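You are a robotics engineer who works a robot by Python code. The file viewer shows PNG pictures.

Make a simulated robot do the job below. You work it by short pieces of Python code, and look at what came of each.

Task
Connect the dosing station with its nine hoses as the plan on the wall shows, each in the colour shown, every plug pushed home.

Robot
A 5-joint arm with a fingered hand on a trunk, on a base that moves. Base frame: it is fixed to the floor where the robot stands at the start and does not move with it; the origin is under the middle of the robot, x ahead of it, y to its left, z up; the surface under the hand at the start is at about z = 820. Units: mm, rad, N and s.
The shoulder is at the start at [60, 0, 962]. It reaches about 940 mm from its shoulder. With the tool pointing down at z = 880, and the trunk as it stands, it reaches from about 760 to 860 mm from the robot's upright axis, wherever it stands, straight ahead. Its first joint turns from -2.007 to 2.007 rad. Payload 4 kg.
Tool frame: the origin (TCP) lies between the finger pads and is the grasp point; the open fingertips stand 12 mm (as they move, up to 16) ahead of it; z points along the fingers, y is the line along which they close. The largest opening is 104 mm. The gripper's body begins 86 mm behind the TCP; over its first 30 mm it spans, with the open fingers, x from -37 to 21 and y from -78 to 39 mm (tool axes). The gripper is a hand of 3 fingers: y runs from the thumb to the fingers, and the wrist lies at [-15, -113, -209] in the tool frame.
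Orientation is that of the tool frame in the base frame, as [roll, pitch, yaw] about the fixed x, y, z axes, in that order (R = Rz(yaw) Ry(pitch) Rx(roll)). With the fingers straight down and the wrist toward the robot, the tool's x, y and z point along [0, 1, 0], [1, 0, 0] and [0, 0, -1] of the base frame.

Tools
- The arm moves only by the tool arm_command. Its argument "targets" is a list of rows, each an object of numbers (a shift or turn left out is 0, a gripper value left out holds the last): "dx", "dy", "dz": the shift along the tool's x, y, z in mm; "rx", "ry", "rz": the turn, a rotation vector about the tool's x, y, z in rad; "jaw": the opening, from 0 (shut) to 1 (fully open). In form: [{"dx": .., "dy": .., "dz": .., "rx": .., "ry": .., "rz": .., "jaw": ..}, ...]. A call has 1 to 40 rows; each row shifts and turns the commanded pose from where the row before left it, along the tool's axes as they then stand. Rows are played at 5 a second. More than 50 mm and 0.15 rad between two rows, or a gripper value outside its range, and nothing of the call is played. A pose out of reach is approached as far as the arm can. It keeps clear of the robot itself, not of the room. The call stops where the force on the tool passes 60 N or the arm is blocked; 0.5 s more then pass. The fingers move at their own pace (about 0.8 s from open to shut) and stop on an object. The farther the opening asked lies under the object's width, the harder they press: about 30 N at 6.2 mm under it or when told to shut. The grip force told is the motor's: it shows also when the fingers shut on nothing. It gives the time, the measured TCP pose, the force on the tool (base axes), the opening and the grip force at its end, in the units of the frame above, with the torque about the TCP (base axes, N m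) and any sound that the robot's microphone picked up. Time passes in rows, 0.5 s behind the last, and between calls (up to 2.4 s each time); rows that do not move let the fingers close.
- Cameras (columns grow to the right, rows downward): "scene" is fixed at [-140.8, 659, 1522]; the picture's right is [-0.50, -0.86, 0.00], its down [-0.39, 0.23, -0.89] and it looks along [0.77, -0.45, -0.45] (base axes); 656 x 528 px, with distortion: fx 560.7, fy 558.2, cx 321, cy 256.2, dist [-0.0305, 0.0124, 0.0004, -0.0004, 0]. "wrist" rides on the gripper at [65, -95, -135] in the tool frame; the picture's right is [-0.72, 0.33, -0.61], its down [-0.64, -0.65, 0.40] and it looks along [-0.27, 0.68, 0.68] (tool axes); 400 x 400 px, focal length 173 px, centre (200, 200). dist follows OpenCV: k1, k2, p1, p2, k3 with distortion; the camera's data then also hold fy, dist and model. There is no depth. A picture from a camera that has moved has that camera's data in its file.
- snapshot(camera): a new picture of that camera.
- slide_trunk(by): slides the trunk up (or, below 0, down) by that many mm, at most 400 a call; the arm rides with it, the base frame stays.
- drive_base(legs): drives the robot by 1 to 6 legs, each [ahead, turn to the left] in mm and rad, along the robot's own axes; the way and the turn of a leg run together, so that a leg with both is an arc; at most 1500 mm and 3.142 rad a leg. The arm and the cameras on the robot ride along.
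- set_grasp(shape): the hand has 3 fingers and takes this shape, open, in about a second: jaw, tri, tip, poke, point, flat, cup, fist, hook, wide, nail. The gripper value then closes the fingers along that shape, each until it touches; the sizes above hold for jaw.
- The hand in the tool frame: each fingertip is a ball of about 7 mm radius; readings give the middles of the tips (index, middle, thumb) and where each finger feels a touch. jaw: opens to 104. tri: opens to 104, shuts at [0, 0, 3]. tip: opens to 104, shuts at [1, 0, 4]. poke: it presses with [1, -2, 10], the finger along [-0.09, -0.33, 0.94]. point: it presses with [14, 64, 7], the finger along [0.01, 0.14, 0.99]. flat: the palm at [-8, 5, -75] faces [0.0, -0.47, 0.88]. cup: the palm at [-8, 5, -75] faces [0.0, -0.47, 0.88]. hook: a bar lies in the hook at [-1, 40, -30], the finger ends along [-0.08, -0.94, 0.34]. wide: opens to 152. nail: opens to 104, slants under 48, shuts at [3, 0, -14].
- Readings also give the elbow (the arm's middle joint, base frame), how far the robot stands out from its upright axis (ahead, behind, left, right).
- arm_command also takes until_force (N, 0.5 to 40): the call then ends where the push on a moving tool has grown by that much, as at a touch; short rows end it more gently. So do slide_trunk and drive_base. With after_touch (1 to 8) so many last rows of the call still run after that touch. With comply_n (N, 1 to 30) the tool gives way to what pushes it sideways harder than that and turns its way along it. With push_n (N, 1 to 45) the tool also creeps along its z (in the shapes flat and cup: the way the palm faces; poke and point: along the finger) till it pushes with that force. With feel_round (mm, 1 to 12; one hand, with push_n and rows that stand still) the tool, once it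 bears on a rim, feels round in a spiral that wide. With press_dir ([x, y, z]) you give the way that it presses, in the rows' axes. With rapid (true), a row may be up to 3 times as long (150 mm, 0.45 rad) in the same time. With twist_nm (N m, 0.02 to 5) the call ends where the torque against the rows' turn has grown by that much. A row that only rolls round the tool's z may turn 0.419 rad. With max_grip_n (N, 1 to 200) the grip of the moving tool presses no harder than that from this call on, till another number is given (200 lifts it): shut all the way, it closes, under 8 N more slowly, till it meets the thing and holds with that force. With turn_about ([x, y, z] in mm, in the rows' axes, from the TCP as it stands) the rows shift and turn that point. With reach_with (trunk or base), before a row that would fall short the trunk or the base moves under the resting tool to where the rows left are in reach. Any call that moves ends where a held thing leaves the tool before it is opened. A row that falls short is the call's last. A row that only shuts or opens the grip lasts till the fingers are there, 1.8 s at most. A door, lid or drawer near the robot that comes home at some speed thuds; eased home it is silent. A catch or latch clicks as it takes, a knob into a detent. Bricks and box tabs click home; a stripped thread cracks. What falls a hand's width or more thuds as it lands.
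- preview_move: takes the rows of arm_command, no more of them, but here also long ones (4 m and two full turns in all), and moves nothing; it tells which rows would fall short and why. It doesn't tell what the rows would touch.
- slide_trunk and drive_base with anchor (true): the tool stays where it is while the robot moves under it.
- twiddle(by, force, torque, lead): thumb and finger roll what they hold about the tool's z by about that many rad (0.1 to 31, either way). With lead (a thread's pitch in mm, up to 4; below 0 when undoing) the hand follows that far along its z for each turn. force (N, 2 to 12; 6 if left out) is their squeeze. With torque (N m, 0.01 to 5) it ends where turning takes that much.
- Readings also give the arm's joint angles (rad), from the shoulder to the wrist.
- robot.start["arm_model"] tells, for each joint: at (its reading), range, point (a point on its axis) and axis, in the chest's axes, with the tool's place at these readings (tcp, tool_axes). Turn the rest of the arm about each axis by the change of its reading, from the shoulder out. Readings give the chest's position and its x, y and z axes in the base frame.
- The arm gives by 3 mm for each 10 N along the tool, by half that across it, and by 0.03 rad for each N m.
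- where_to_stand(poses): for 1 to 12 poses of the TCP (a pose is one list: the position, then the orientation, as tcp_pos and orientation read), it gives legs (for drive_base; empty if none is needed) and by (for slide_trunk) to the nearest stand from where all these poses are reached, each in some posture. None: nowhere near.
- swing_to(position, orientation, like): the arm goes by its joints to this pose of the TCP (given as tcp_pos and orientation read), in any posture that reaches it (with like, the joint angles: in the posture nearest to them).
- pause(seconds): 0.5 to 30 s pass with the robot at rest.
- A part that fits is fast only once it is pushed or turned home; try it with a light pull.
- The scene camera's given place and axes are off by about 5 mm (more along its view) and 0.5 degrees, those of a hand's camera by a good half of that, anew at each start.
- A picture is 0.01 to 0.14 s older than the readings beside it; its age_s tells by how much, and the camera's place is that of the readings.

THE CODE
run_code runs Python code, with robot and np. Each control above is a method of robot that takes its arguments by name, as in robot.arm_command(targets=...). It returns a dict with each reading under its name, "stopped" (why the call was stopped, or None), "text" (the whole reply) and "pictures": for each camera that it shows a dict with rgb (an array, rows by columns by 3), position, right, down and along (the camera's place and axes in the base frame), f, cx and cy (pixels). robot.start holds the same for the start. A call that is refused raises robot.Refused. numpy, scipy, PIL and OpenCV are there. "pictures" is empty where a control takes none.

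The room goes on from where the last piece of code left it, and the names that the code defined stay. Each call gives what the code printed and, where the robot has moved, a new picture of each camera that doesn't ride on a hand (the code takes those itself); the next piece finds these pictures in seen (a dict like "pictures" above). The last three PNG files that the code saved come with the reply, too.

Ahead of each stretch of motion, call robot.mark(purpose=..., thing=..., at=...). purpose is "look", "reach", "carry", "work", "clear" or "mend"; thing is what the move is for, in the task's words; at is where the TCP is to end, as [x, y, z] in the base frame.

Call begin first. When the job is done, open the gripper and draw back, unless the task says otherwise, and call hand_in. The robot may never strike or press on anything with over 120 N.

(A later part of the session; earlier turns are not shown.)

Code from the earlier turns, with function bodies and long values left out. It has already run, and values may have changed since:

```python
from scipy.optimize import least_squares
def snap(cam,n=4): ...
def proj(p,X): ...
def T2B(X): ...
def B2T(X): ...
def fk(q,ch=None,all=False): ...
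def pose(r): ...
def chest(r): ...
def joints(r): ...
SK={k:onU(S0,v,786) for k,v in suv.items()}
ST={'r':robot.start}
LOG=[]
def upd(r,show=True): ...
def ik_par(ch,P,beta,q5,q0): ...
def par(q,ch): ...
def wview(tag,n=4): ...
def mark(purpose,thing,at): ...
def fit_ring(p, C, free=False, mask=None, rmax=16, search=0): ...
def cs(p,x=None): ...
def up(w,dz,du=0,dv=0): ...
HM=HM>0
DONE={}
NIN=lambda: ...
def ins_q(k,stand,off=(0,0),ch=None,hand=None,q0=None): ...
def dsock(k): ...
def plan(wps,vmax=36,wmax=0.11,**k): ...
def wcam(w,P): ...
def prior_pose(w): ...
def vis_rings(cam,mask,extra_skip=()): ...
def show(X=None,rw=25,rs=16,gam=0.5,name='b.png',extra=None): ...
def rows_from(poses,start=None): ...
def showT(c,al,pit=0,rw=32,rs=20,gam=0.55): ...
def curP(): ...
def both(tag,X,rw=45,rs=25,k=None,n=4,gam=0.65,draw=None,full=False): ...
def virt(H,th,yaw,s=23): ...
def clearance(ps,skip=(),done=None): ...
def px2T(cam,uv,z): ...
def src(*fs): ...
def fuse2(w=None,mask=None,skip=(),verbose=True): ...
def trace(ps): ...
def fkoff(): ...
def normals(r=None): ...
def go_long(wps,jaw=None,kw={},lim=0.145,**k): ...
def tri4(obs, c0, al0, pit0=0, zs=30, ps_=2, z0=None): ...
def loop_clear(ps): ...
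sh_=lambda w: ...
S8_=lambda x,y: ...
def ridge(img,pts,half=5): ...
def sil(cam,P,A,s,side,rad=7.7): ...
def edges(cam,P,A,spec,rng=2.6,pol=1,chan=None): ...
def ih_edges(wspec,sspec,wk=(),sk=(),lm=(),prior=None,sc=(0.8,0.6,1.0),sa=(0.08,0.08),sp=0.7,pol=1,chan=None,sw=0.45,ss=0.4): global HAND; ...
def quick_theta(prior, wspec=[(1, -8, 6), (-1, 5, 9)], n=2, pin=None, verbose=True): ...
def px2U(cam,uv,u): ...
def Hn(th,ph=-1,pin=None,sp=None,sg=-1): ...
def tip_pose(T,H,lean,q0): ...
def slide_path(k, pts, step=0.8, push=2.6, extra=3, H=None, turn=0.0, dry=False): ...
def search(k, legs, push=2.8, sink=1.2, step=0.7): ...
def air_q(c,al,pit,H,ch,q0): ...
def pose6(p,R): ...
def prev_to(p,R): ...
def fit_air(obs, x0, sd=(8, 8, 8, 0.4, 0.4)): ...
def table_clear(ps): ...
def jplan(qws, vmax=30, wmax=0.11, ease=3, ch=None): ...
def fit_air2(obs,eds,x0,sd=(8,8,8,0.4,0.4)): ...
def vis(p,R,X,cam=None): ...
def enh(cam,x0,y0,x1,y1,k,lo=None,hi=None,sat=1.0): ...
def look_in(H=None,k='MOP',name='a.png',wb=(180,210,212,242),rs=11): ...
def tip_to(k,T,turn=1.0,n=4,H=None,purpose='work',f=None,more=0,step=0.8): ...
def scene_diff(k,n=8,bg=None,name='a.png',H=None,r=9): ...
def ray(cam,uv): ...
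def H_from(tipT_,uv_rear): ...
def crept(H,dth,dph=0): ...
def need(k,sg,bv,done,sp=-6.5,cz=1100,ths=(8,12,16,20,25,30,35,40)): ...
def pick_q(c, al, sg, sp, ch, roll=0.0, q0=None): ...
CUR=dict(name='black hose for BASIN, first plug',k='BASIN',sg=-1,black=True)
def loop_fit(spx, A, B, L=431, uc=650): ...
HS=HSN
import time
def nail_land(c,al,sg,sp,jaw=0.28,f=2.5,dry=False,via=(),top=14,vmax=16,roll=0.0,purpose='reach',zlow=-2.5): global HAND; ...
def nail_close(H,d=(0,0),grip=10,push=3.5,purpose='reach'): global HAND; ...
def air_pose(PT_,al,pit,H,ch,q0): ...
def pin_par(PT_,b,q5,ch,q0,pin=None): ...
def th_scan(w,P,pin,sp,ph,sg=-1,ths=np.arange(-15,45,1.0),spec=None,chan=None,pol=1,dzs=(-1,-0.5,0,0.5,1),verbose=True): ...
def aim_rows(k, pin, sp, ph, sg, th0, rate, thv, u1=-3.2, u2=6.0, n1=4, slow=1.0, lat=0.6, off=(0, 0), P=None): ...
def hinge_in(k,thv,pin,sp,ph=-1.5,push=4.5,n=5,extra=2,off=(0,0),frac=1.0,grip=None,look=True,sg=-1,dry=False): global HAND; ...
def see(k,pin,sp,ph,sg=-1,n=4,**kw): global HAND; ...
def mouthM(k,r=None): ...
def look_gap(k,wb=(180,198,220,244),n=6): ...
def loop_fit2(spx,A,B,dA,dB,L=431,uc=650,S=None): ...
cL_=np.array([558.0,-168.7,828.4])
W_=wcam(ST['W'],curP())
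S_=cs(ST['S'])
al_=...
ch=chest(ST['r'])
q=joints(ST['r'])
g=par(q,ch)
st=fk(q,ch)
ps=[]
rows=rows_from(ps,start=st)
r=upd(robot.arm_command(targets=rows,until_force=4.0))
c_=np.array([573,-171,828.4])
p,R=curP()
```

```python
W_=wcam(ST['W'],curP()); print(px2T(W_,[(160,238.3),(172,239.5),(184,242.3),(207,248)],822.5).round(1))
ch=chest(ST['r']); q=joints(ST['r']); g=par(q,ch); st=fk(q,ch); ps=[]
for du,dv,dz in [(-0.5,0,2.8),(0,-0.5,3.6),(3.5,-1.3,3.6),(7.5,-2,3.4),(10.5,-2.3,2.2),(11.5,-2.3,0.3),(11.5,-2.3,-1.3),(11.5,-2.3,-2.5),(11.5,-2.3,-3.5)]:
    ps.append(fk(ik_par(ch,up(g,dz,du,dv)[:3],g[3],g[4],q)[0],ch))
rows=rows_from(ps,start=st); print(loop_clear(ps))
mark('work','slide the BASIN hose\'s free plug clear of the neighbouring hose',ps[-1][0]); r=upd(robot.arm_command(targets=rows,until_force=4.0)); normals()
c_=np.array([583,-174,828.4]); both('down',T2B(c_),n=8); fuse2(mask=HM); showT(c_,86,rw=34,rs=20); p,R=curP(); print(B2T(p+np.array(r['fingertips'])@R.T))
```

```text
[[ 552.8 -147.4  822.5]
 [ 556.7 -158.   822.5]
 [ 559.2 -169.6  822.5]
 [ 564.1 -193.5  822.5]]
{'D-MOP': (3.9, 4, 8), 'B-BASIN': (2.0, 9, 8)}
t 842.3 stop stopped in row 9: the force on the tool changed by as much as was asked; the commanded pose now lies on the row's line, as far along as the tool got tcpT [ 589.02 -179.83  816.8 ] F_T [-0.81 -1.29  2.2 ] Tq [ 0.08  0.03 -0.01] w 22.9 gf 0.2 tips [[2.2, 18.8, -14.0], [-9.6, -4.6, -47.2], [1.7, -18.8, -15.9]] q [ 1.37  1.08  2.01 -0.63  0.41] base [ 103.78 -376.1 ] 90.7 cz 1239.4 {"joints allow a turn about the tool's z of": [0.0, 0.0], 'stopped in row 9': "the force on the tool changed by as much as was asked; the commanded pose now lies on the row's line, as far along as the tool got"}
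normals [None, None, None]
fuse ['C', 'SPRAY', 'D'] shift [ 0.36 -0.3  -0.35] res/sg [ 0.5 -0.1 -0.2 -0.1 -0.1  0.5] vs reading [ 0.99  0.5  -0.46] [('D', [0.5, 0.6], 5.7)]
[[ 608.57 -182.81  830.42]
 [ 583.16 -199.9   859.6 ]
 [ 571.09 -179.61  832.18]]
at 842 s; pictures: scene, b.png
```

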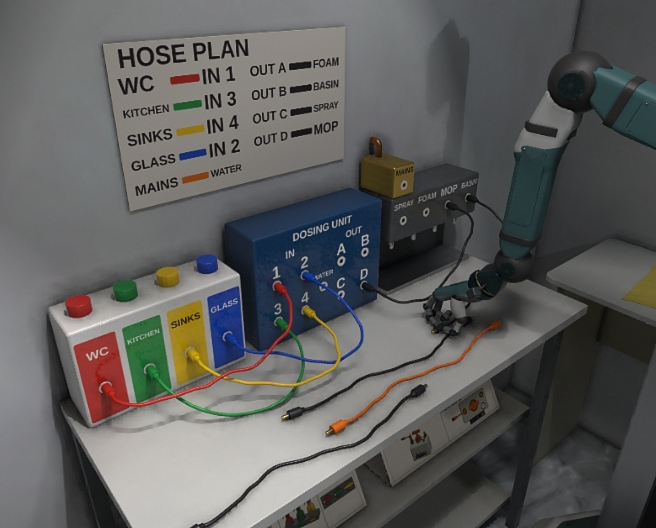

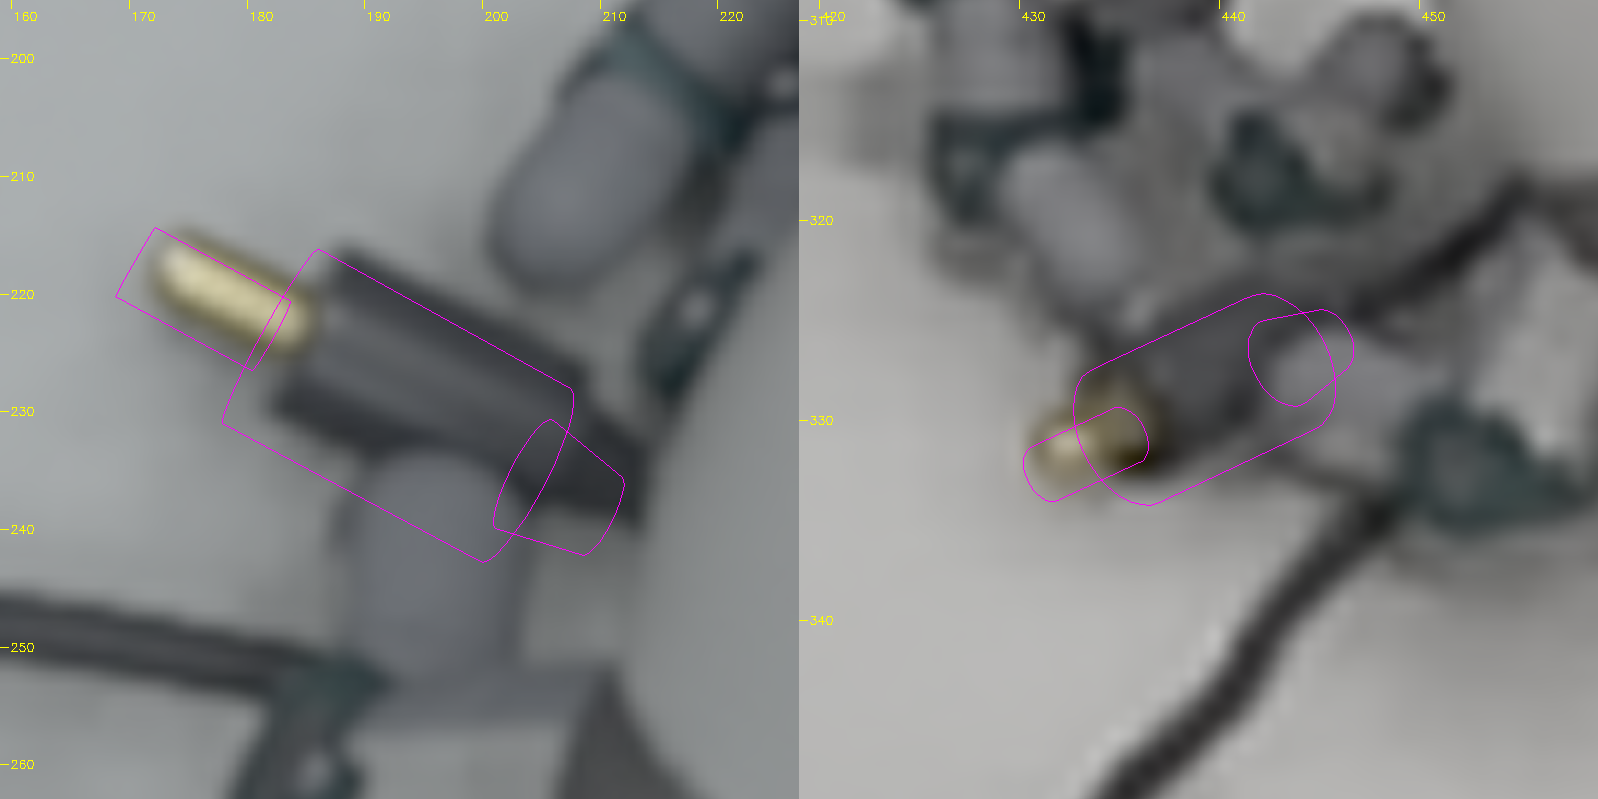

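```python
W_=wcam(ST['W'],curP()); S_=cs(ST['S'])
c_,al_,_=tri4([(W_,[(23,np.array([172.9,216.9]),0.4),(11,np.array([185.2,222.9]),0.4),(-11,np.array([205.3,233.0]),0.8)]),(S_,[(23,np.array([432.4,331.2]),0.5)])],c_,88,zs=0.5,ps_=0.05)
print(px2T(W_,[(160,247.8),(172,249.8),(181,251.8)],822.5).round(1)); p,R=curP(); print('axis point in tool',R.T@(T2B(c_-6.3*np.array([0,1,0]))-p))
o_=fkoff()
for ro_ in (0,4,6):
    q_,H_=pick_q(c_-o_+[0,0,0.6],al_,+1,-6.3,ch,roll=ro_); p_,R_=fk(q_,ch); X=B2T(p_+np.array([[2.6,12,-14],[2.2,-14.9,-15],HS[9,:3]])@R_.T)+o_; print(ro_,q_.round(2),B2T(p_)+o_,np.degrees(np.arcsin(H_['a'][2])).round(1),X.round(1).tolist(),loop_clear([(p_,R_)]))
```

```text
plug [ 585.32 -175.21  828.79] [89.6  1.7] +- [0.6 0.3 0.5] [2.1 2.2] [ 1.8  0.9 -1.1 -0.2 -1.1 -0.4 -1.1  0.9  0.8  0.6]
[[ 555.7 -152.5  822.5]
 [ 558.4 -163.   822.5]
 [ 560.1 -171.3  822.5]]
axis point in tool [  0.55  -4.44 -12.72]
0 [ 1.37  1.07  2.   -0.6   0.28] [ 586.88 -181.62  814.76] 9.8 [[598.9, -181.5, 829.0], [572.0, -181.9, 829.9], [548.9, -181.8, 835.0]] {'D-MOP': (6.8, 4, 0), 'B-BASIN': (0.1, 9, 0)}
4 [ 1.37  1.05  1.97 -0.48  0.28] [ 585.85 -181.85  814.69] 8.9 [[598.8, -181.5, 828.0], [572.0, -181.9, 830.8], [549.4, -181.7, 837.5]] {'D-MOP': (4.8, 4, 0), 'B-BASIN': (1.5, 9, 0)}
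6 [ 1.37  1.05  1.96 -0.42  0.28] [ 585.34 -181.97  814.68] 8.4 [[598.8, -181.5, 827.6], [572.1, -181.9, 831.3], [549.7, -181.7, 838.8]] {'D-MOP': (4.2, 4, 0), 'B-BASIN': (2.2, 9, 0)}
at 842 s; pictures: none, as the robot has not moved
```

```python
q_,H0_=pick_q(np.array([585.3,-175.4,829.2])-o_+[0.8,0,0],83,+1,-6.0,ch,roll=7); p_,R_=fk(q_,ch); print(q_.round(2),np.degrees(np.arcsin(H0_['a'][2])).round(1),B2T(p_)+o_,loop_clear([(p_,R_)]))
qs,ps=plan([par(q_,ch)],vmax=4,wmax=0.06,ease=1.3); rows=rows_from(ps,start=fk(joints(ST['r']),ch)); print(len(rows))
mark('reach',CUR['name'],p_); r=upd(robot.arm_command(targets=rows,until_force=4.5)); normals(); p,R=pose(r); print(B2T(p+np.array(r['fingertips'])@R.T))
r=nail_close(H0_,push=4.0,grip=10); p,R=curP(); print(B2T(p+np.array(r['fingertips'])@R.T))
```

```text
[ 1.37  1.05  1.96 -0.44  0.42] 12.6 [ 585.25 -180.74  814.49] {'D-MOP': (2.4, 4, 0), 'B-BASIN': (4.3, 9, 0)}
4
t 843.6 stop None tcpT [ 584.46 -180.54  815.7 ] F_T [0.36 0.35 3.6 ] Tq [-0.01 -0.04 -0.02] w 24.0 gf 0.1 tips [[2.9, 18.8, -13.7], [-9.6, -4.6, -47.2], [1.7, -18.8, -15.9]] q [ 1.37  1.05  1.96 -0.44  0.42] base [ 103.78 -376.1 ] 90.7 cz 1239.4 {'touch': [[-3.3, 22.8, -8.7], None, None], "joints allow a turn about the tool's z of": [0.0, 0.0]}
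normals [[-6.2, 4.0, 5.0], None, None]
[[ 604.64 -183.21  827.32]
 [ 582.8  -200.18  859.89]
 [ 567.63 -180.29  833.75]]
t 845.4 stop None tcpT [ 584.35 -179.92  813.8 ] F_T [-0.55  1.    5.6 ] Tq [ 0.02 -0.08 -0.02] w 12.4 gf 10.4 tips [[2.7, 12.3, -13.2], [-9.4, -2.8, -55.4], [2.8, -14.8, -15.4]] q [ 1.37  1.06  1.96 -0.44  0.42] base [ 103.78 -376.1 ] 90.7 cz 1239.5 {'mean force': [-0.3, -0.32, 4.18], 'touch': [[2.3, 7.2, -13.7], None, [2.7, -8.5, -13.7]], "joints allow a turn about the tool's z of": [0.0, 0.0]}
normals [[-0.4, -5.1, -0.5], None, [-0.1, 6.3, 1.7]]
fuse ['C', 'D'] shift [ 0.33 -0.37  0.4 ] res/sg [ 0.6 -0.3 -0.3  0.2] vs reading [ 0.81 -0.96  0.46] [('D', [0.4, -0.4], 6.1)]
[[ 598.83 -182.87  826.17]
 [ 585.87 -202.52  866.19]
 [ 572.34 -179.94  831.55]]
at 845 s; pictures: scene, b.png
```

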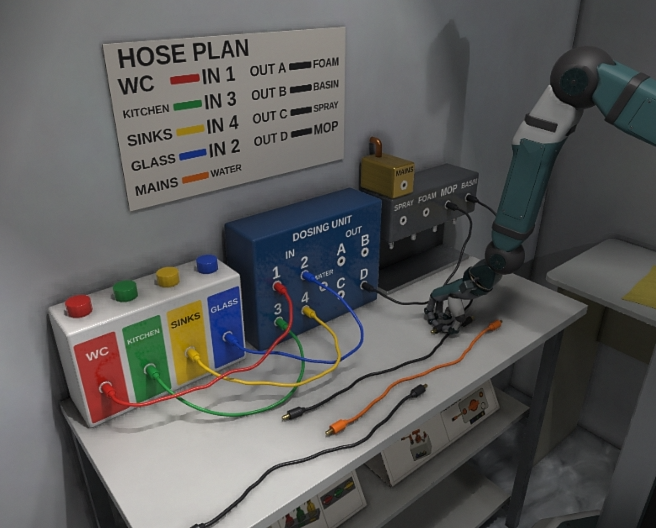

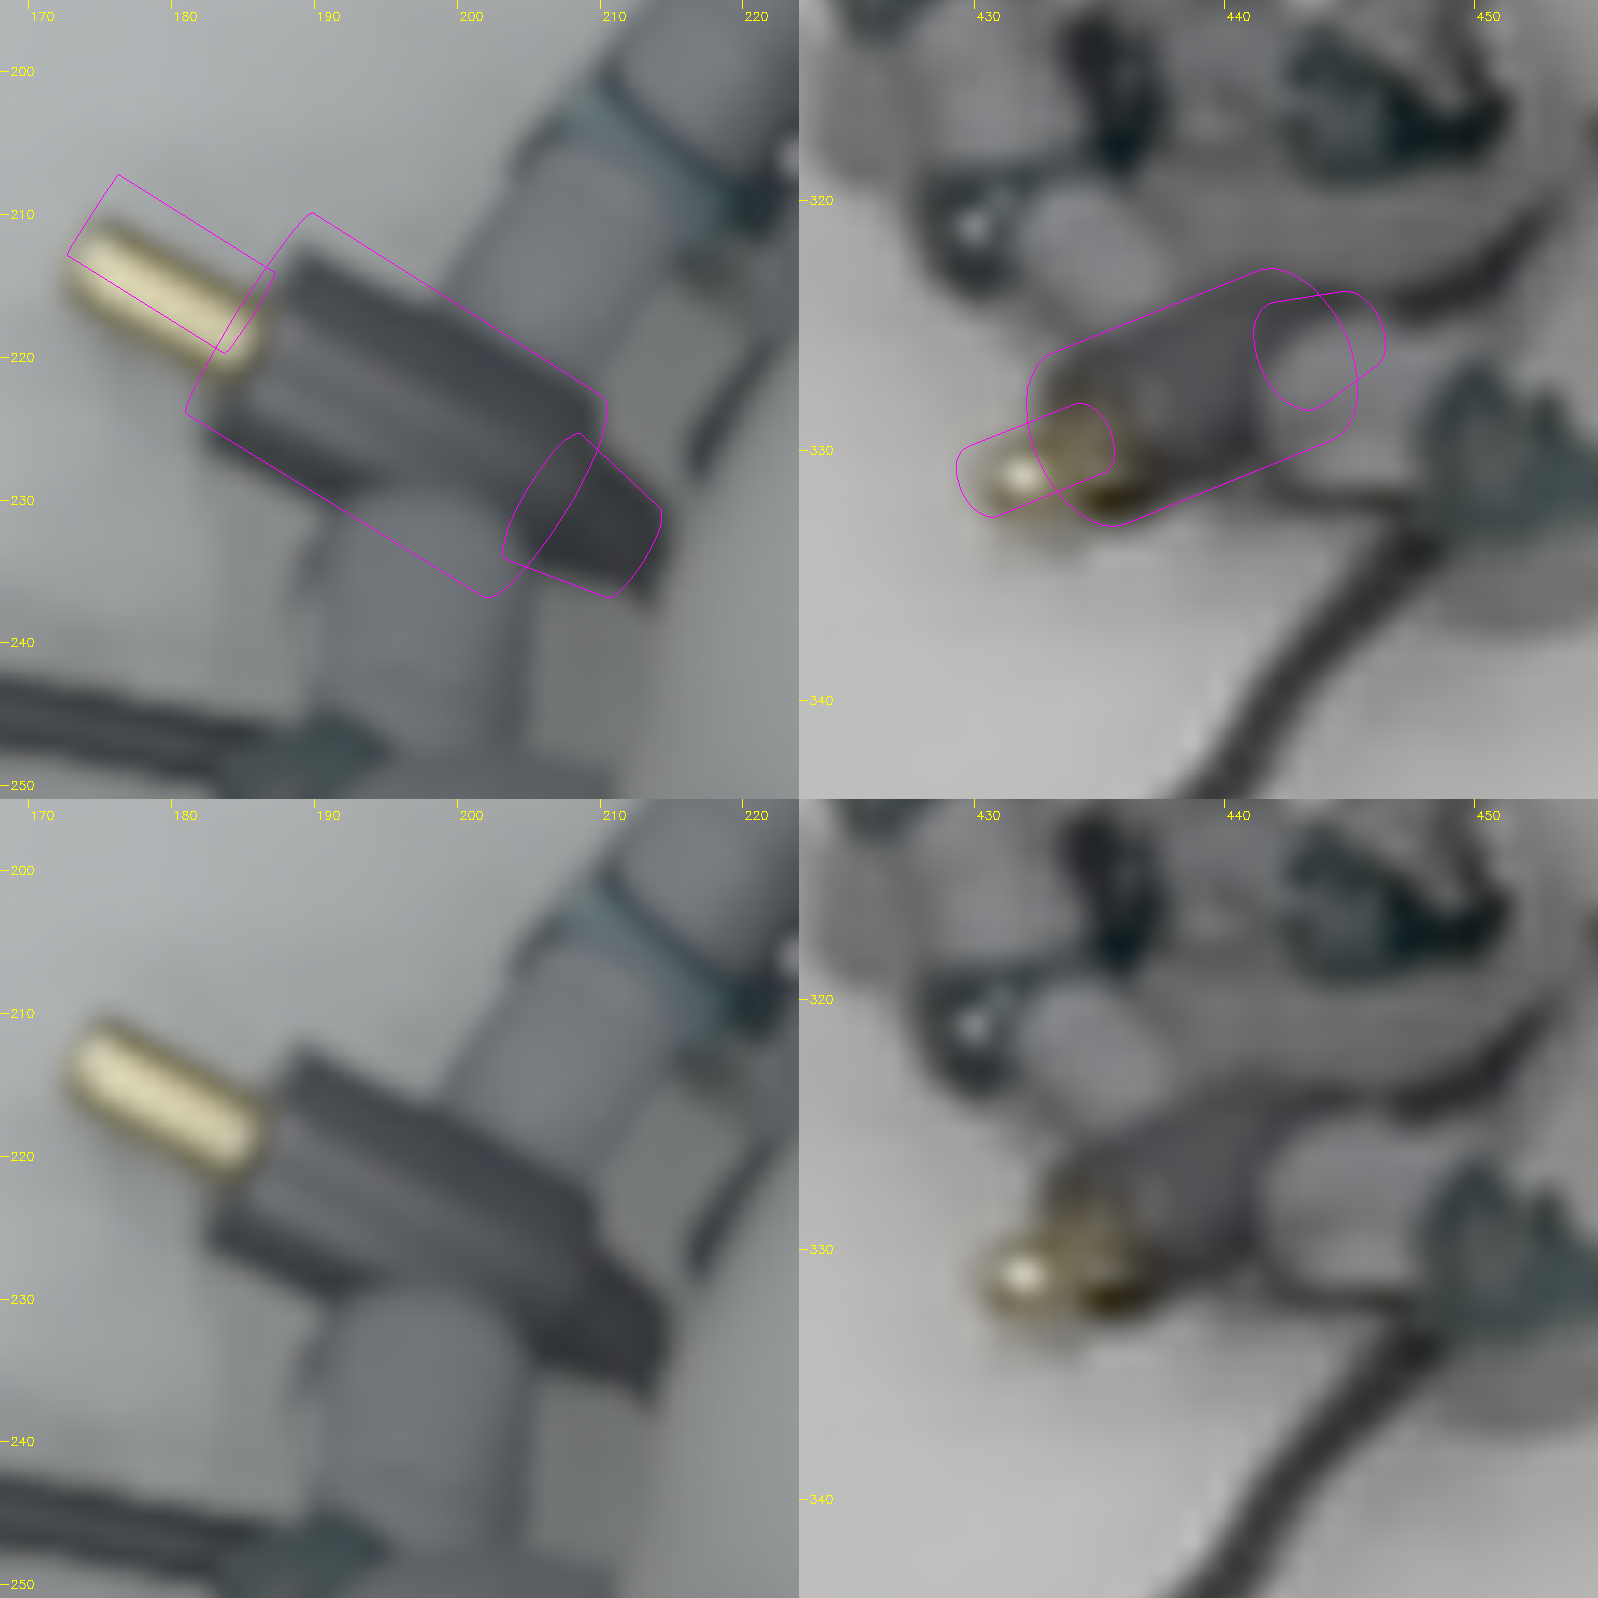

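```python
def brass(cam,uv0,r,thr=8.0):
    im=cam['rgb'].astype(float); m=np.minimum(im[...,0],im[...,1]*1.1)-im[...,2]; uv=np.array(uv0,float)
    for rr in (r,r*0.9):
        x0,y0=(uv-rr).astype(int); x1,y1=(uv+rr+2).astype(int); yy,xx=np.mgrid[y0:y1,x0:x1]; s=m[y0:y1,x0:x1]; t=max(thr,0.35*s.max()); w=np.clip(s-t,0,None)*(np.hypot(xx-uv[0],yy-uv[1])<=rr+0.5)
        if w.sum()<1e-6: return None,0
        uv=np.array([(w*xx).sum(),(w*yy).sum()])/w.sum()
    return uv,s.max()
def fit_pin(H,w,S,P,pin,sw=17.3,ss=18.6,rw=13,rs=6,sph=4.0,ssp=0.8,verbose=True,use_s=True):
    # hinge angles and slide of the plug from the brass pin's centroid in both cameras
    p,R=P; W=wcam(w,P); sg=np.sign(H['a'][0]); th0=np.degrees(np.arctan2(H['a'][2],abs(H['a'][0]))); ph0=H.get('ph0',-1.5); sp0=H['sp']
    uw,mw=brass(W,proj(W,p+R@(H['c']+sw*H['a']))[0],rw)
    def mk(x): return Hn(x[0],ph=x[1],pin=pin+[0,x[3],x[4]],sp=x[2],sg=sg)
    def solve(us):
        def f(x):
            G=mk(x); o=[(x[0]-th0)/25,(x[1]-ph0)/sph,(x[2]-sp0)/ssp,x[3]/0.4,x[4]/0.6,*(x[5:8]/0.7)]
            if uw is not None: o+=list((proj(W,p+R@(G['c']+sw*G['a']))[0]-uw)/0.3)
            if us is not None: o+=list((proj(S,p+T2B(x[5:8])+R@(G['c']+ss*G['a']))[0]-us)/0.22)
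            return np.array(o)
        return least_squares(f,np.r_[th0,ph0,sp0,0,0,0,0,0])
    s_=solve(None); us=None; ms=0
    if use_s:
        G=mk(s_.x); us,ms=brass(S,proj(S,p+R@(G['c']+ss*G['a']))[0],rs,thr=4.0)
        if us is not None: s_=solve(us)
    x=s_.x; G=mk(x); G['ph0']=x[1]; G['pin']=pin+[0,x[3],x[4]]; G['th']=x[0]; G['dp']=x[5:8]; G['chi']=float((s_.fun**2).sum()); G['uw']=uw; G['us']=us
    if verbose: print('theta',x[0].round(1),'phi',x[1].round(1),'sp',x[2].round(1),'pin',G['pin'].round(1),'dp',x[5:8].round(1),'chi',round(G['chi'],1),'uw',uw,round(mw),'us',us,round(ms))
    return G
PINc_=np.array([2.7,-1.3,-14.2]); HAND=Hn(12.6,ph=-3,pin=PINc_,sp=-5.5,sg=1)
Hf_=ih_edges([(1,1,9),(-1,2,9)],[],wk=[(11,np.array([185.3,219.3]),0.4),(23,np.array([174.2,213.3]),0.5)],prior=HAND,sc=(2,0.4,0.6),sa=(0.06,0.03),sp=0.01)
print('sp',(PINc_-Hf_['c'])@Hf_['a']); HAND['sp']=(PINc_-Hf_['c'])@Hf_['a']; W_=wcam(ST['W'],curP()); p,R=curP()
print([ (s,proj(W_,p+R@(Hf_['c']+s*Hf_['a']))[0].round(1)) for s in (16,17,18)]); G_=fit_pin(HAND,ST['W'],cs(ST['S']),curP(),PINc_,use_s=False)
q=joints(ST['r']); g=par(q,ch); qi_=ins_q('B',14,hand=virt(HAND,16,-2)); print(qi_.round(2),g[3:],par(qi_,ch)[3:],B2T(fk(qi_,ch)[1].T).round(2))
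w1=up(g,22,-5,0); w1[4]+=0.1; w2=np.r_[T2B([590,-170,935]),2.6,0.95]; w3=np.r_[T2B([680,-130,962]),2.75,1.35]
qs,ps=plan([w1,w2,w3,par(qi_,ch)],vmax=28,blend=40,ease=2.5); print(len(qs),loop_clear(ps),clearance(ps)); trace(ps)
```

```text
c [  8.29  -1.97 -12.36] yaw -6.4 theta 13.0 tip [30.56 -4.53 -7.2 ] +- [0.92 0.98] shift [0.   0.   0.   0.09 0.  ] res [ 0.1 -1.   1.1 -1.   0.3  0.   0.   0.   0.2  0.   0.2 -0.1 -0.1 -0.1 -0.2  0.2 -0.  -0.1 -0.1  0.2 -0.7  0.2  0.4]
true tip-socket [-181.11  -35.01 -137.08]
sp -5.903007608217642
[(16, array([180.8, 216.7])), (17, array([179.9, 216.3])), (18, array([178.9, 215.8]))]
theta 20.4 phi -1.8 sp -6.0 pin [  2.7  -1.3 -14.2] dp [0. 0. 0.] chi 0.1 uw [179.38 215.94] 61 us None 0
[1.3  0.96 1.42 0.56 2.06] [2.58 0.42] [2.93 2.06] [[ 0.96 -0.21  0.18]
 [-0.04 -0.74 -0.67]
 [ 0.28  0.63 -0.72]]
18 {'D-MOP': (1.4, 4, 0), 'B-BASIN': (8.3, 8, 0)} {}
[[584, -181, 820, 88, 1], [582, -180, 835, 84, 3], [583, -178, 860, 79, 6], [585, -175, 884, 74, 9], [588, -172, 908, 68, 12], [598, -167, 927, 63, 13], [613, -160, 941, 57, 15], [634, -150, 948, 52, 15], [655, -141, 954, 46, 15], [671, -134, 957, 40, 14], [682, -129, 958, 34, 13], [691, -125, 958, 29, 12], [698, -121, 957, 23, 11], [705, -118, 956, 17, 10], [711, -115, 954, 11, 8], [717, -112, 953, 6, 7], [721, -111, 952, 2, 6], [723, -110, 951, 1, 5]]
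at 845 s; pictures: b.png
```

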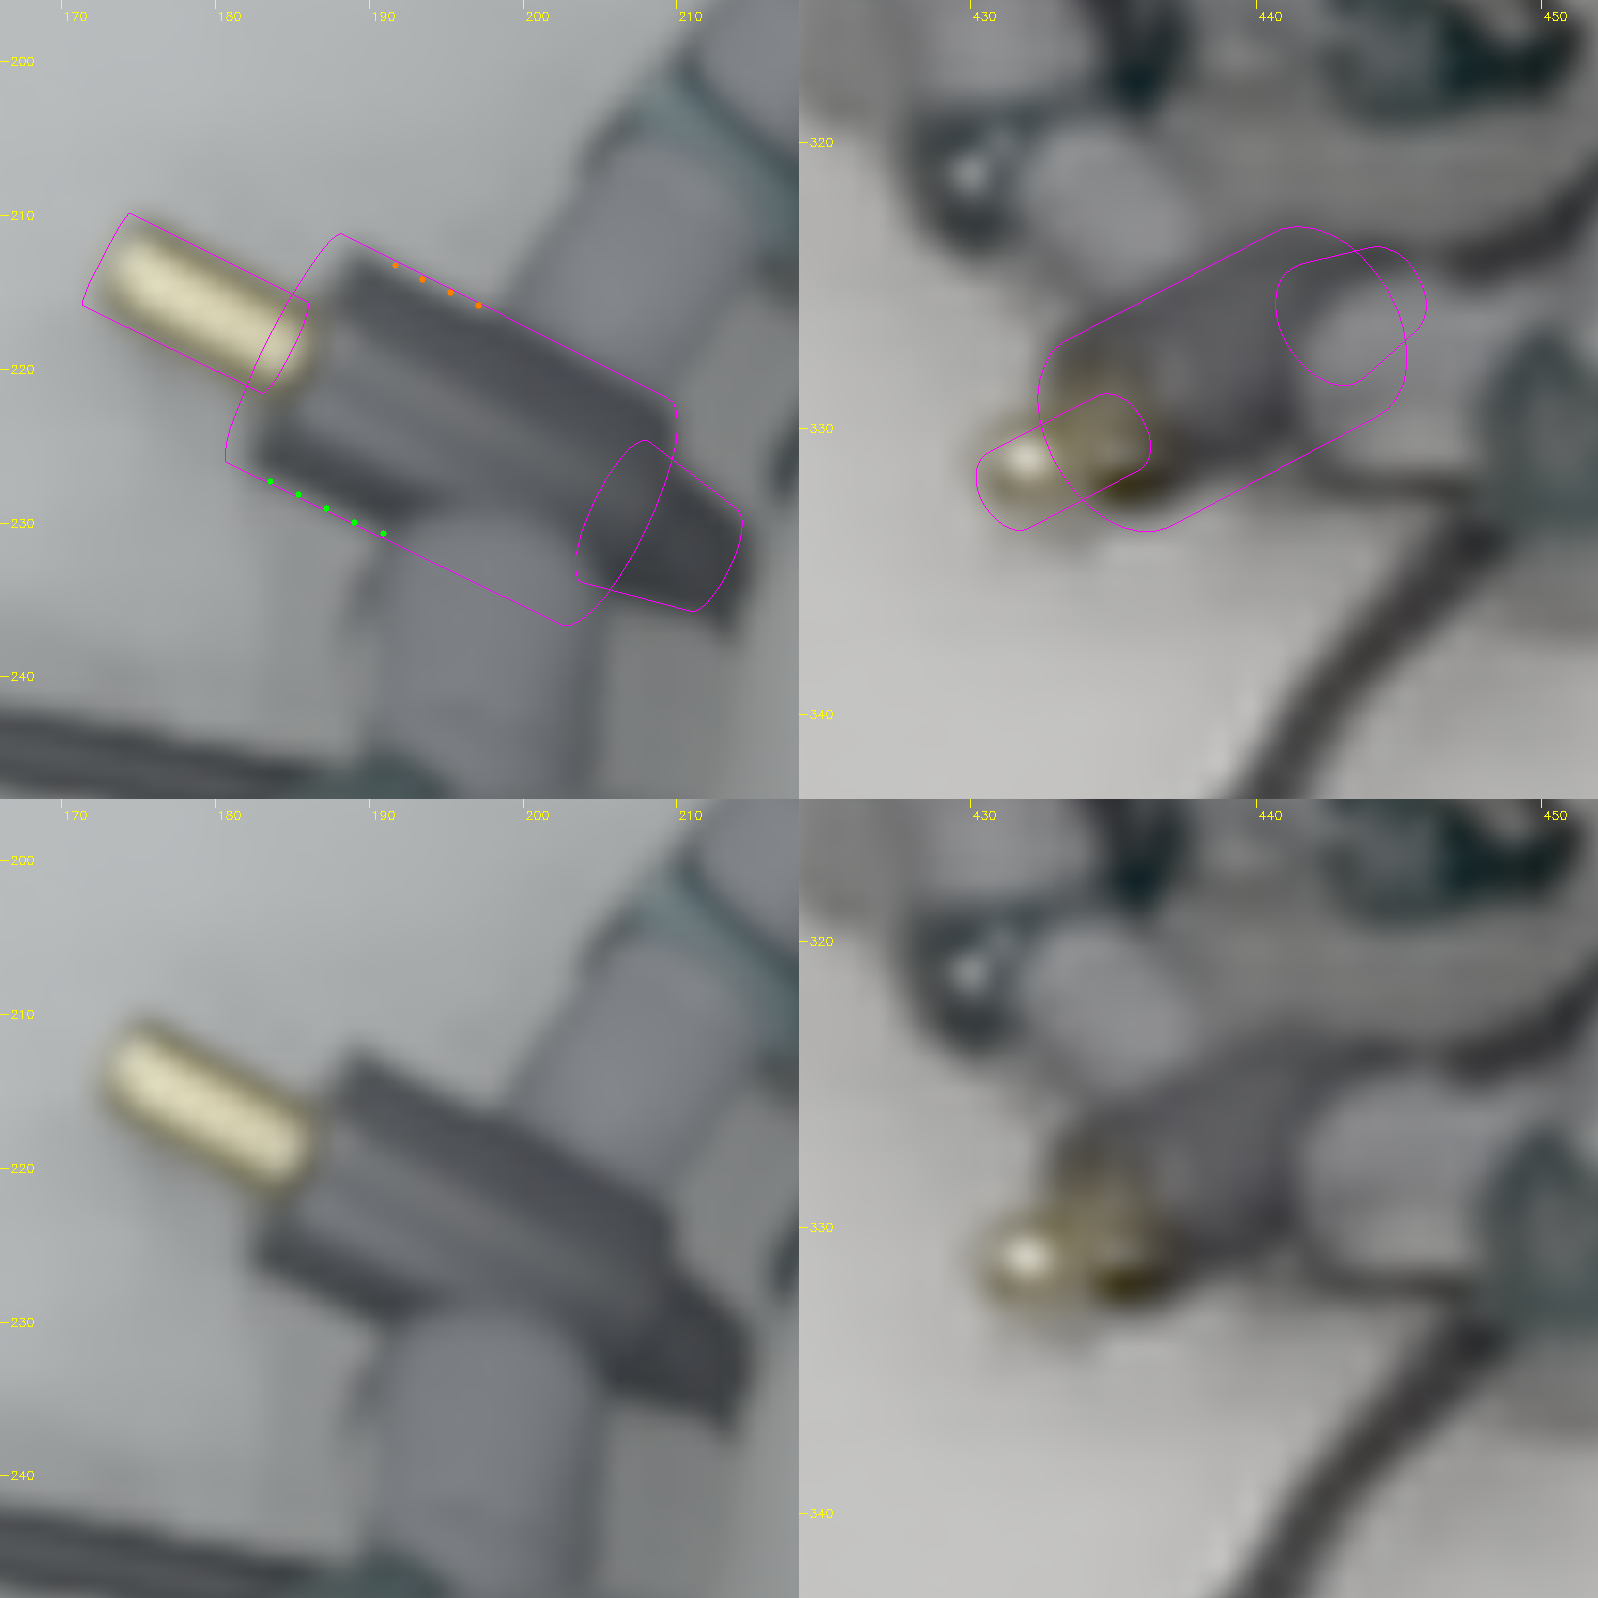

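```python
def meas(k,H,pin,nw=2,ns=3,fz=True,**kw):
    w=wview('m '+k,nw); s=snap('scene',ns); ST['S']=s; ST['W']=w; w['scene']=s
    P=fuse2(mask=HM,verbose=False) if fz else pose(ST['r']); G=fit_pin(H,w,cs(s),P,pin,sw=17.5,**kw); p,R=P
    p=p+T2B(G['dp'])*0.5; w['P']=(p,R); G['t']=ST['r']['t']; a=B2T(R@G['a']); print('   t',G['t'],'tip',(B2T(p+R@(G['c']+23*G['a']))-SK[k]).round(1),'dir',np.degrees([np.arctan2(a[1],a[0]),np.arcsin(a[2])]).round(1)); return G
HAND=Hn(13,ph=-3,pin=PINc_,sp=-5.9,sg=1)
qi_=ins_q('B',15,hand=virt(HAND,17,-2)); w1=up(g,22,-9,0); w1[4]+=0.1
mark('carry',CUR['name']+' to OUT B',par(qi_,ch)[:3]); r=go_long([w1,w2,w3,par(qi_,ch)],vmax=28,wmax=0.11,blend=40,ease=2.5,kw=dict(max_grip_n=14)); normals()
t1=time.time(); G1_=meas('B',HAND,PINc_,rw=15); print(time.time()-t1); HAND=G1_
p,R=curP(); show(p+R@(HAND['c']+10*HAND['a']),rw=28,rs=16,gam=0.6,extra=dsock('B'))
```

```text
18 {}
t 849.5 stop None tcpT [ 722.1  -106.53  949.  ] F_T [-0.07  0.21 -0.9 ] Tq [0.   0.03 0.06] w 9.9 gf 6.4 tips [[3.0, 11.6, -13.2], [-9.7, -2.8, -59.1], [2.8, -14.8, -15.4]] q [1.3  0.96 1.43 0.54 2.09] base [ 103.78 -376.1 ] 90.7 cz 1239.4 {'touch': [[3.0, 8.3, -13.5], None, [3.6, -9.0, -10.6]], "joints allow a turn about the tool's z of": [0.0, 0.0]}
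  err [ 0.14  1.19 -2.94]
normals [[0.0, -3.3, -0.3], None, [0.8, 5.8, 4.8]]
theta 44.6 phi -6.5 sp -7.3 pin [  2.7  -1.5 -13.6] dp [-0.6 -0.5 -0.2] chi 10.6 uw [176.28 223.43] 14 us [368. 262.] 5
   t 849.5 tip [-19.4  13.2 -14.1] dir [ 22.1 -16.7]
12.684979677200317
at 850 s; pictures: scene, b.png
```

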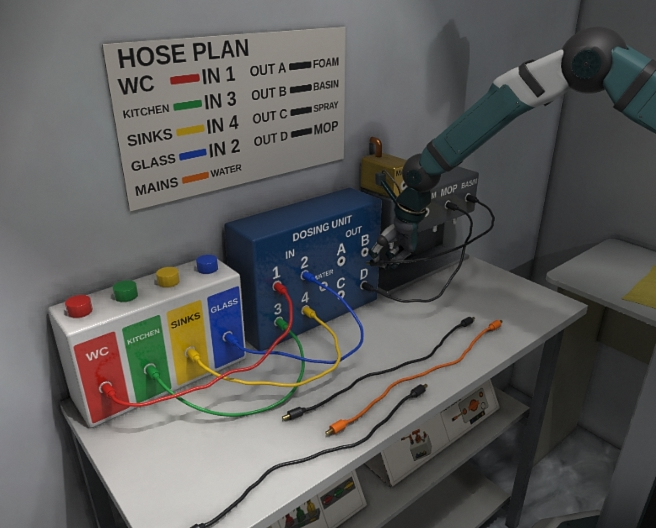

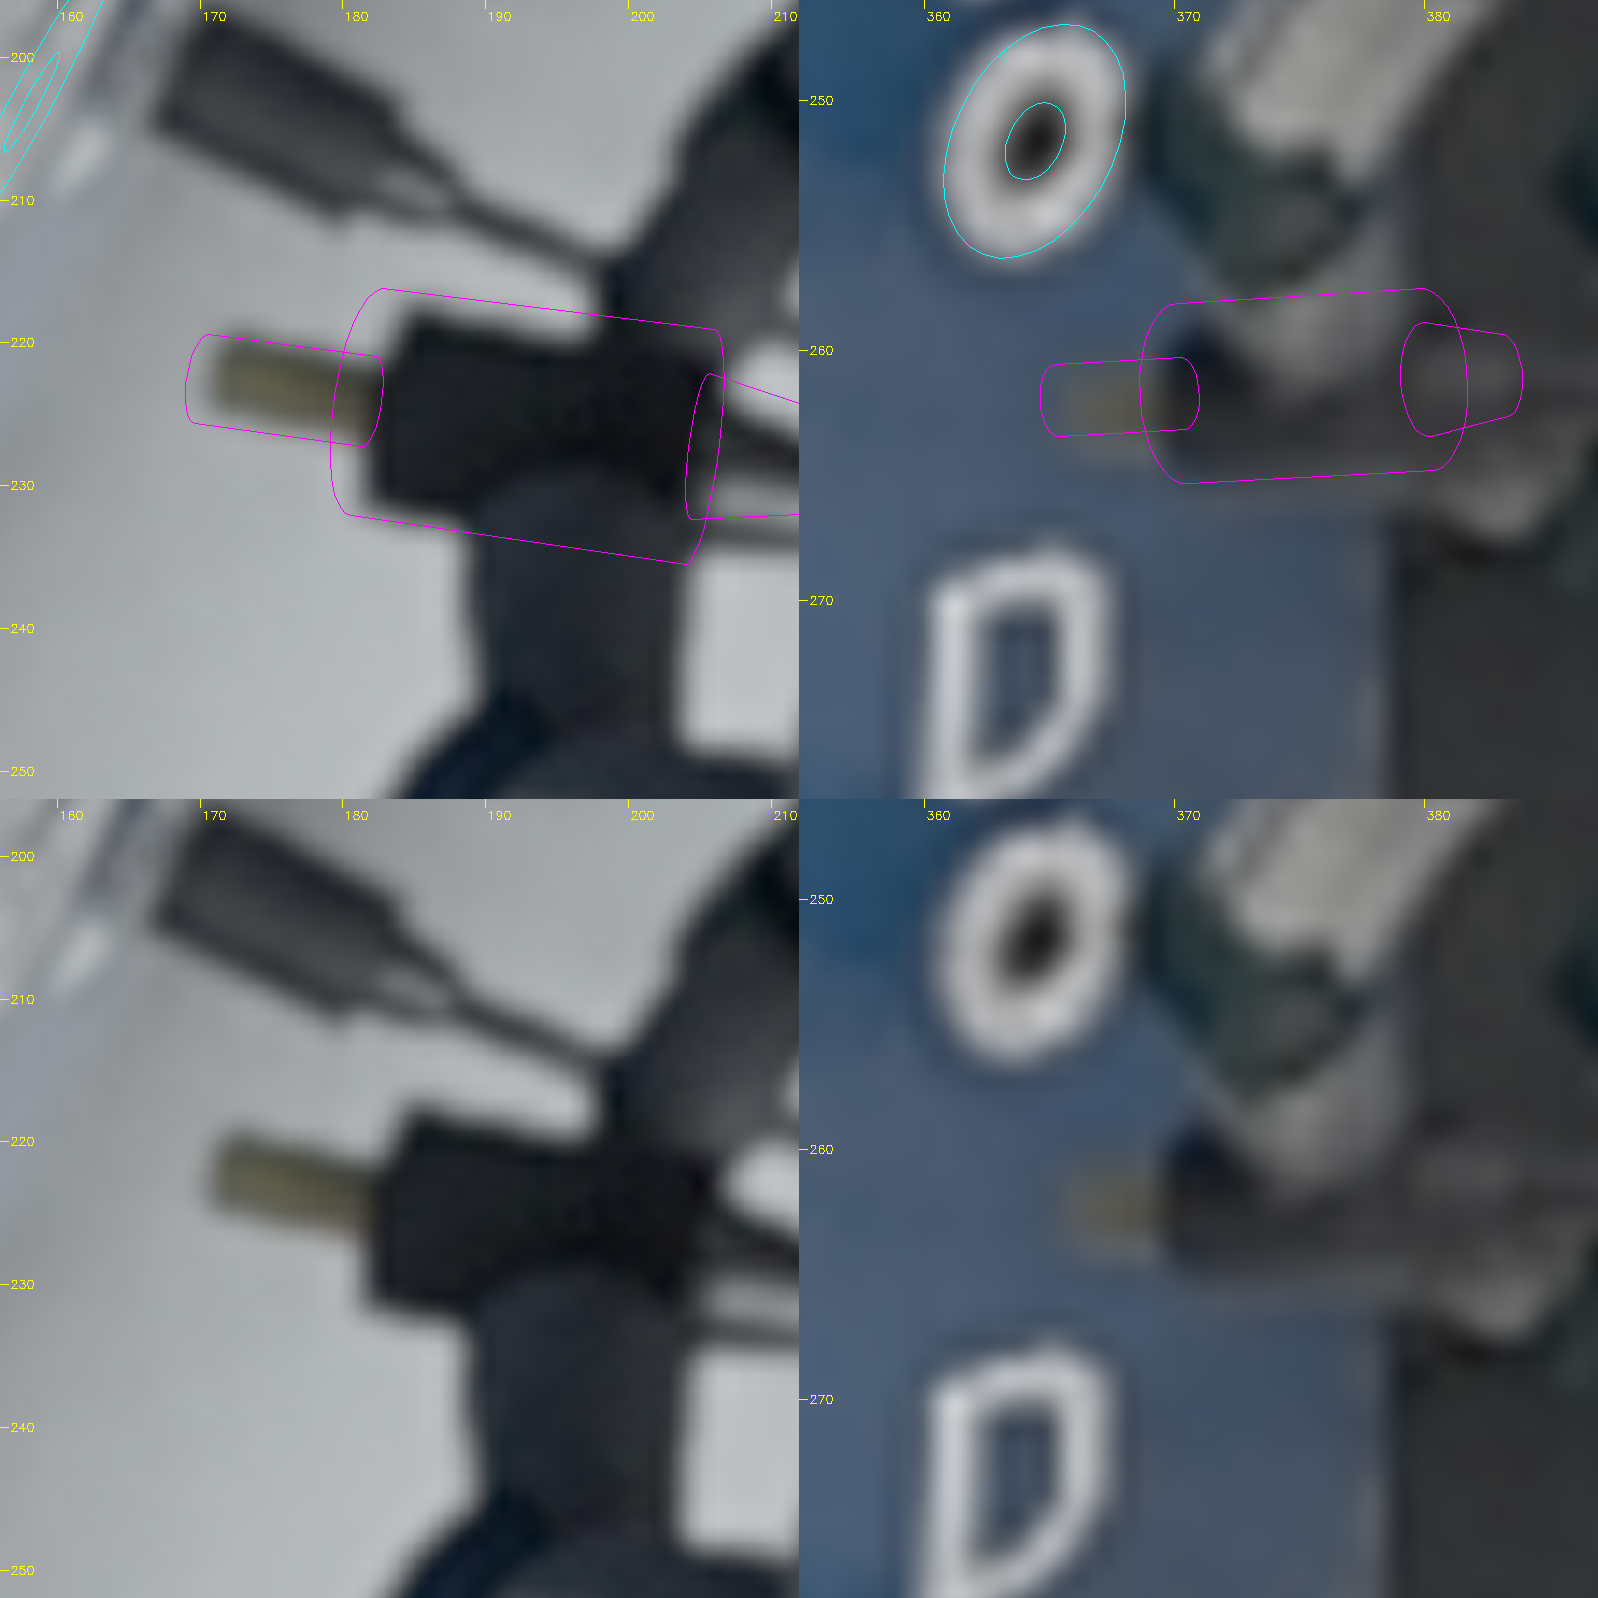

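```python
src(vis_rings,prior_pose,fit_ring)
t1=time.time(); fuse2(mask=HM,skip=tuple(DONE)); print(time.time()-t1)
def fit_pin(H,w,S,P,pin,sw=18.0,ss=17.5,rw=13,rs=6,sph=4.0,ssp=0.4,verbose=True,use_s=True,sdp=0.7):
    p,R=P; W=wcam(w,P); sg=np.sign(H['a'][0]); th0=np.degrees(np.arctan2(H['a'][2],abs(H['a'][0]))); ph0=H.get('ph0',-1.5); sp0=H['sp']
    uw,mw=brass(W,proj(W,p+R@(H['c']+sw*H['a']))[0],rw,thr=4.0)
    def mk(x): return Hn(x[0],ph=x[1],pin=pin+[0,x[3],x[4]],sp=x[2],sg=sg)
    def res(cam,X,A,uv,sa,sb):
        e=proj(cam,np.array([X,X+A])); d=e[1]-e[0]; d/=np.linalg.norm(d); v=uv-e[0]; return [(d[0]*v[1]-d[1]*v[0])/sa,(d@v)/sb]
    def solve(us,x0):
        def f(x):
            G=mk(x); o=[(x[0]-th0)/25,(x[1]-ph0)/sph,(x[2]-sp0)/ssp,x[3]/0.4,x[4]/0.6,*(x[5:8]/sdp)]
            if uw is not None: o+=res(W,p+R@(G['c']+sw*G['a']),R@G['a'],uw,0.25,1.5)
            if us is not None: o+=res(S,p+T2B(x[5:8])+R@(G['c']+ss*G['a']),R@G['a'],us,0.22,0.8)
            return np.array(o)
        return least_squares(f,x0,max_nfev=8)
    s_=solve(None,np.r_[th0,ph0,sp0,0,0,0,0,0]); us=None; ms=0
    if use_s:
        G=mk(s_.x); us,ms=brass_s(S,proj(S,p+R@(G['c']+ss*G['a']))[0],rs)
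        if us is not None: s_=solve(us,s_.x)
    x=s_.x; G=mk(x); G['ph0']=x[1]; G['pin']=pin+[0,x[3],x[4]]; G['th']=x[0]; G['dp']=x[5:8]; G['chi']=float((s_.fun**2).sum()); G['uw']=uw; G['us']=us
    if verbose: print('theta',x[0].round(1),'phi',x[1].round(1),'sp',x[2].round(1),'pin',G['pin'].round(1),'dp',x[5:8].round(1),'chi',round(G['chi'],1),'uw',uw,round(mw),'us',us,round(ms))
    return G
def brass_s(cam,uv0,r):
    im=cam['rgb'].astype(float); m=(im[...,0]+im[...,1])/2-im[...,2]; uv=np.array(uv0,float); x0,y0=(uv-r).astype(int); x1,y1=(uv+r+2).astype(int); yy,xx=np.mgrid[y0:y1,x0:x1]; s=m[y0:y1,x0:x1]*(np.hypot(xx-uv[0],yy-uv[1])<=r+0.5)
    if s.max()<3: return None,0
    i=np.unravel_index(s.argmax(),s.shape); w=np.clip(s-max(0.0,0.2*s.max()),0,None)*(np.hypot(xx-xx[i],yy-yy[i])<=2.9)
    return np.array([(w*xx).sum(),(w*yy).sum()])/w.sum(),s.max()
t1=time.time(); G_=fit_pin(Hn(40,ph=-3,pin=PINc_,sp=-5.9,sg=1),ST['W'],cs(ST['S']),curP(),PINc_); print(time.time()-t1)
HAND=G_; p,R=curP(); show(p+R@(HAND['c']+10*HAND['a']),rw=28,rs=16,gam=0.6,extra=dsock('B'))
for th_ in (30,45,55,62,68,74):
    H_=Hn(th_,ph=-5,pin=PINc_,sp=-5.9,sg=1); q_=ins_q('B',3,hand=H_,q0=joints(ST['r'])); ps=[fk(q_,ch)]; print(th_,q_.round(2),clearance(ps),loop_clear(ps),vis(*ps[0],T2B(SK['B'])-NIN()*5),proj(wcam(ST['W'],ps[0]),T2B(SK['B']))[0].round(0))
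```

```text
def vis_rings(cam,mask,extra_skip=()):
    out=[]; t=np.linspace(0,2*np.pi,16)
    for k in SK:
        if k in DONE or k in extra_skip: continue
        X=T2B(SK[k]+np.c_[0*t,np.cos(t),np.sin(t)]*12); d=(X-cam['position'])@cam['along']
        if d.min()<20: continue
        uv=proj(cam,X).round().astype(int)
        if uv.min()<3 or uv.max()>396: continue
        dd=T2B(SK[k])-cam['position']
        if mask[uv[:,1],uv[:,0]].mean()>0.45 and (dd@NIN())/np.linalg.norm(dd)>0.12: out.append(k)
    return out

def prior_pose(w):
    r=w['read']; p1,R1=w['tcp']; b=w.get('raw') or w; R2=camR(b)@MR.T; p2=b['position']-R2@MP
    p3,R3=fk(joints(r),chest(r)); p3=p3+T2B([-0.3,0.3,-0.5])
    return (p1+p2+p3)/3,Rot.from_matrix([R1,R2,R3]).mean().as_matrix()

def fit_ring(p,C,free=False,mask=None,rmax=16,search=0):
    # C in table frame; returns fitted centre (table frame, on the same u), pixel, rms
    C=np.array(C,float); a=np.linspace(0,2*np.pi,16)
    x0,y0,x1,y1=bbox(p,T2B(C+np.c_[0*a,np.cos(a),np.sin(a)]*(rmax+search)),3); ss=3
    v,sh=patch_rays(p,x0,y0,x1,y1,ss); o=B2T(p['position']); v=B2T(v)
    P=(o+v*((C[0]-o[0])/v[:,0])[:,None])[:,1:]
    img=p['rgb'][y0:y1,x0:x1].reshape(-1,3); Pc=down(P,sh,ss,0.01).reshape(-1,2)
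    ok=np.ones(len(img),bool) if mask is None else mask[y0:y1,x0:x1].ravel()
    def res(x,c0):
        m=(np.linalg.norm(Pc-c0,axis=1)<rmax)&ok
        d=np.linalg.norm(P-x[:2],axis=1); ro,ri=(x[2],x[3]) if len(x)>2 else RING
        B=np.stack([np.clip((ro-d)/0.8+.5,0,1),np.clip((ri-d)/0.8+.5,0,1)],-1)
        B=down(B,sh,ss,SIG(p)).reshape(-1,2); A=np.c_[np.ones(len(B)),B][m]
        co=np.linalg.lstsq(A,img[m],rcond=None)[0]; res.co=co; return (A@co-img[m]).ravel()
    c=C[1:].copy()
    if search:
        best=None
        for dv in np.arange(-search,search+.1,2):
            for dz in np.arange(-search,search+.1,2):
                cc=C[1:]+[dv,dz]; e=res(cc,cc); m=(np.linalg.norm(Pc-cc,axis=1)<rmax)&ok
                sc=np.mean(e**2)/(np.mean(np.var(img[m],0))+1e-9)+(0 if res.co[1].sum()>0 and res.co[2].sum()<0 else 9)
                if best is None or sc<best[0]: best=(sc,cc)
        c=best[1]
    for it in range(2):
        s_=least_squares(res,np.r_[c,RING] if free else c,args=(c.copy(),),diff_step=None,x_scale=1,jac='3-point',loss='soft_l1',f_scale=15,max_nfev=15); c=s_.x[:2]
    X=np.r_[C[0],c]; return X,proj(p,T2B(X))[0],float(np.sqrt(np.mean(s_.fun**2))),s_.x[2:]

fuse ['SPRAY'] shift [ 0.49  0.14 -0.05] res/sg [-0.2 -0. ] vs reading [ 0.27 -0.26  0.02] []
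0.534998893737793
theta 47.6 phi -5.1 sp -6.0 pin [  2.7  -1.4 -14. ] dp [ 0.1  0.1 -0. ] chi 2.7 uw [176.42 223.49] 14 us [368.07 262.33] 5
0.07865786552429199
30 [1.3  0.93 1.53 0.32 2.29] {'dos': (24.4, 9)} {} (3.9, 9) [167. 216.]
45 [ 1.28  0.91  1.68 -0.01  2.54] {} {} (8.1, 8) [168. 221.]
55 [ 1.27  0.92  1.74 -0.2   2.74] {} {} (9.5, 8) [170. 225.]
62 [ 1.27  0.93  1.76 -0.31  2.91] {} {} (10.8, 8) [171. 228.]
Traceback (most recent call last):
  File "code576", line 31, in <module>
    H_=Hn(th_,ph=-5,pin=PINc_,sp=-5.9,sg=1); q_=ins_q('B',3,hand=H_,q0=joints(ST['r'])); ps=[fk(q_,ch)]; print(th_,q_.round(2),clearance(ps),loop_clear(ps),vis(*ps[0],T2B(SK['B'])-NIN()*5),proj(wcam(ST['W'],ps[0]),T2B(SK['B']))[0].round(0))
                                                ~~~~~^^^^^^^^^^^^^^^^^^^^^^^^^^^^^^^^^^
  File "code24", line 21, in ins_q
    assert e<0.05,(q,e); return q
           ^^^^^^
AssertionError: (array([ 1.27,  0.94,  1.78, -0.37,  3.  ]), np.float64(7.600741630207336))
at 850 s; pictures: b.png
```

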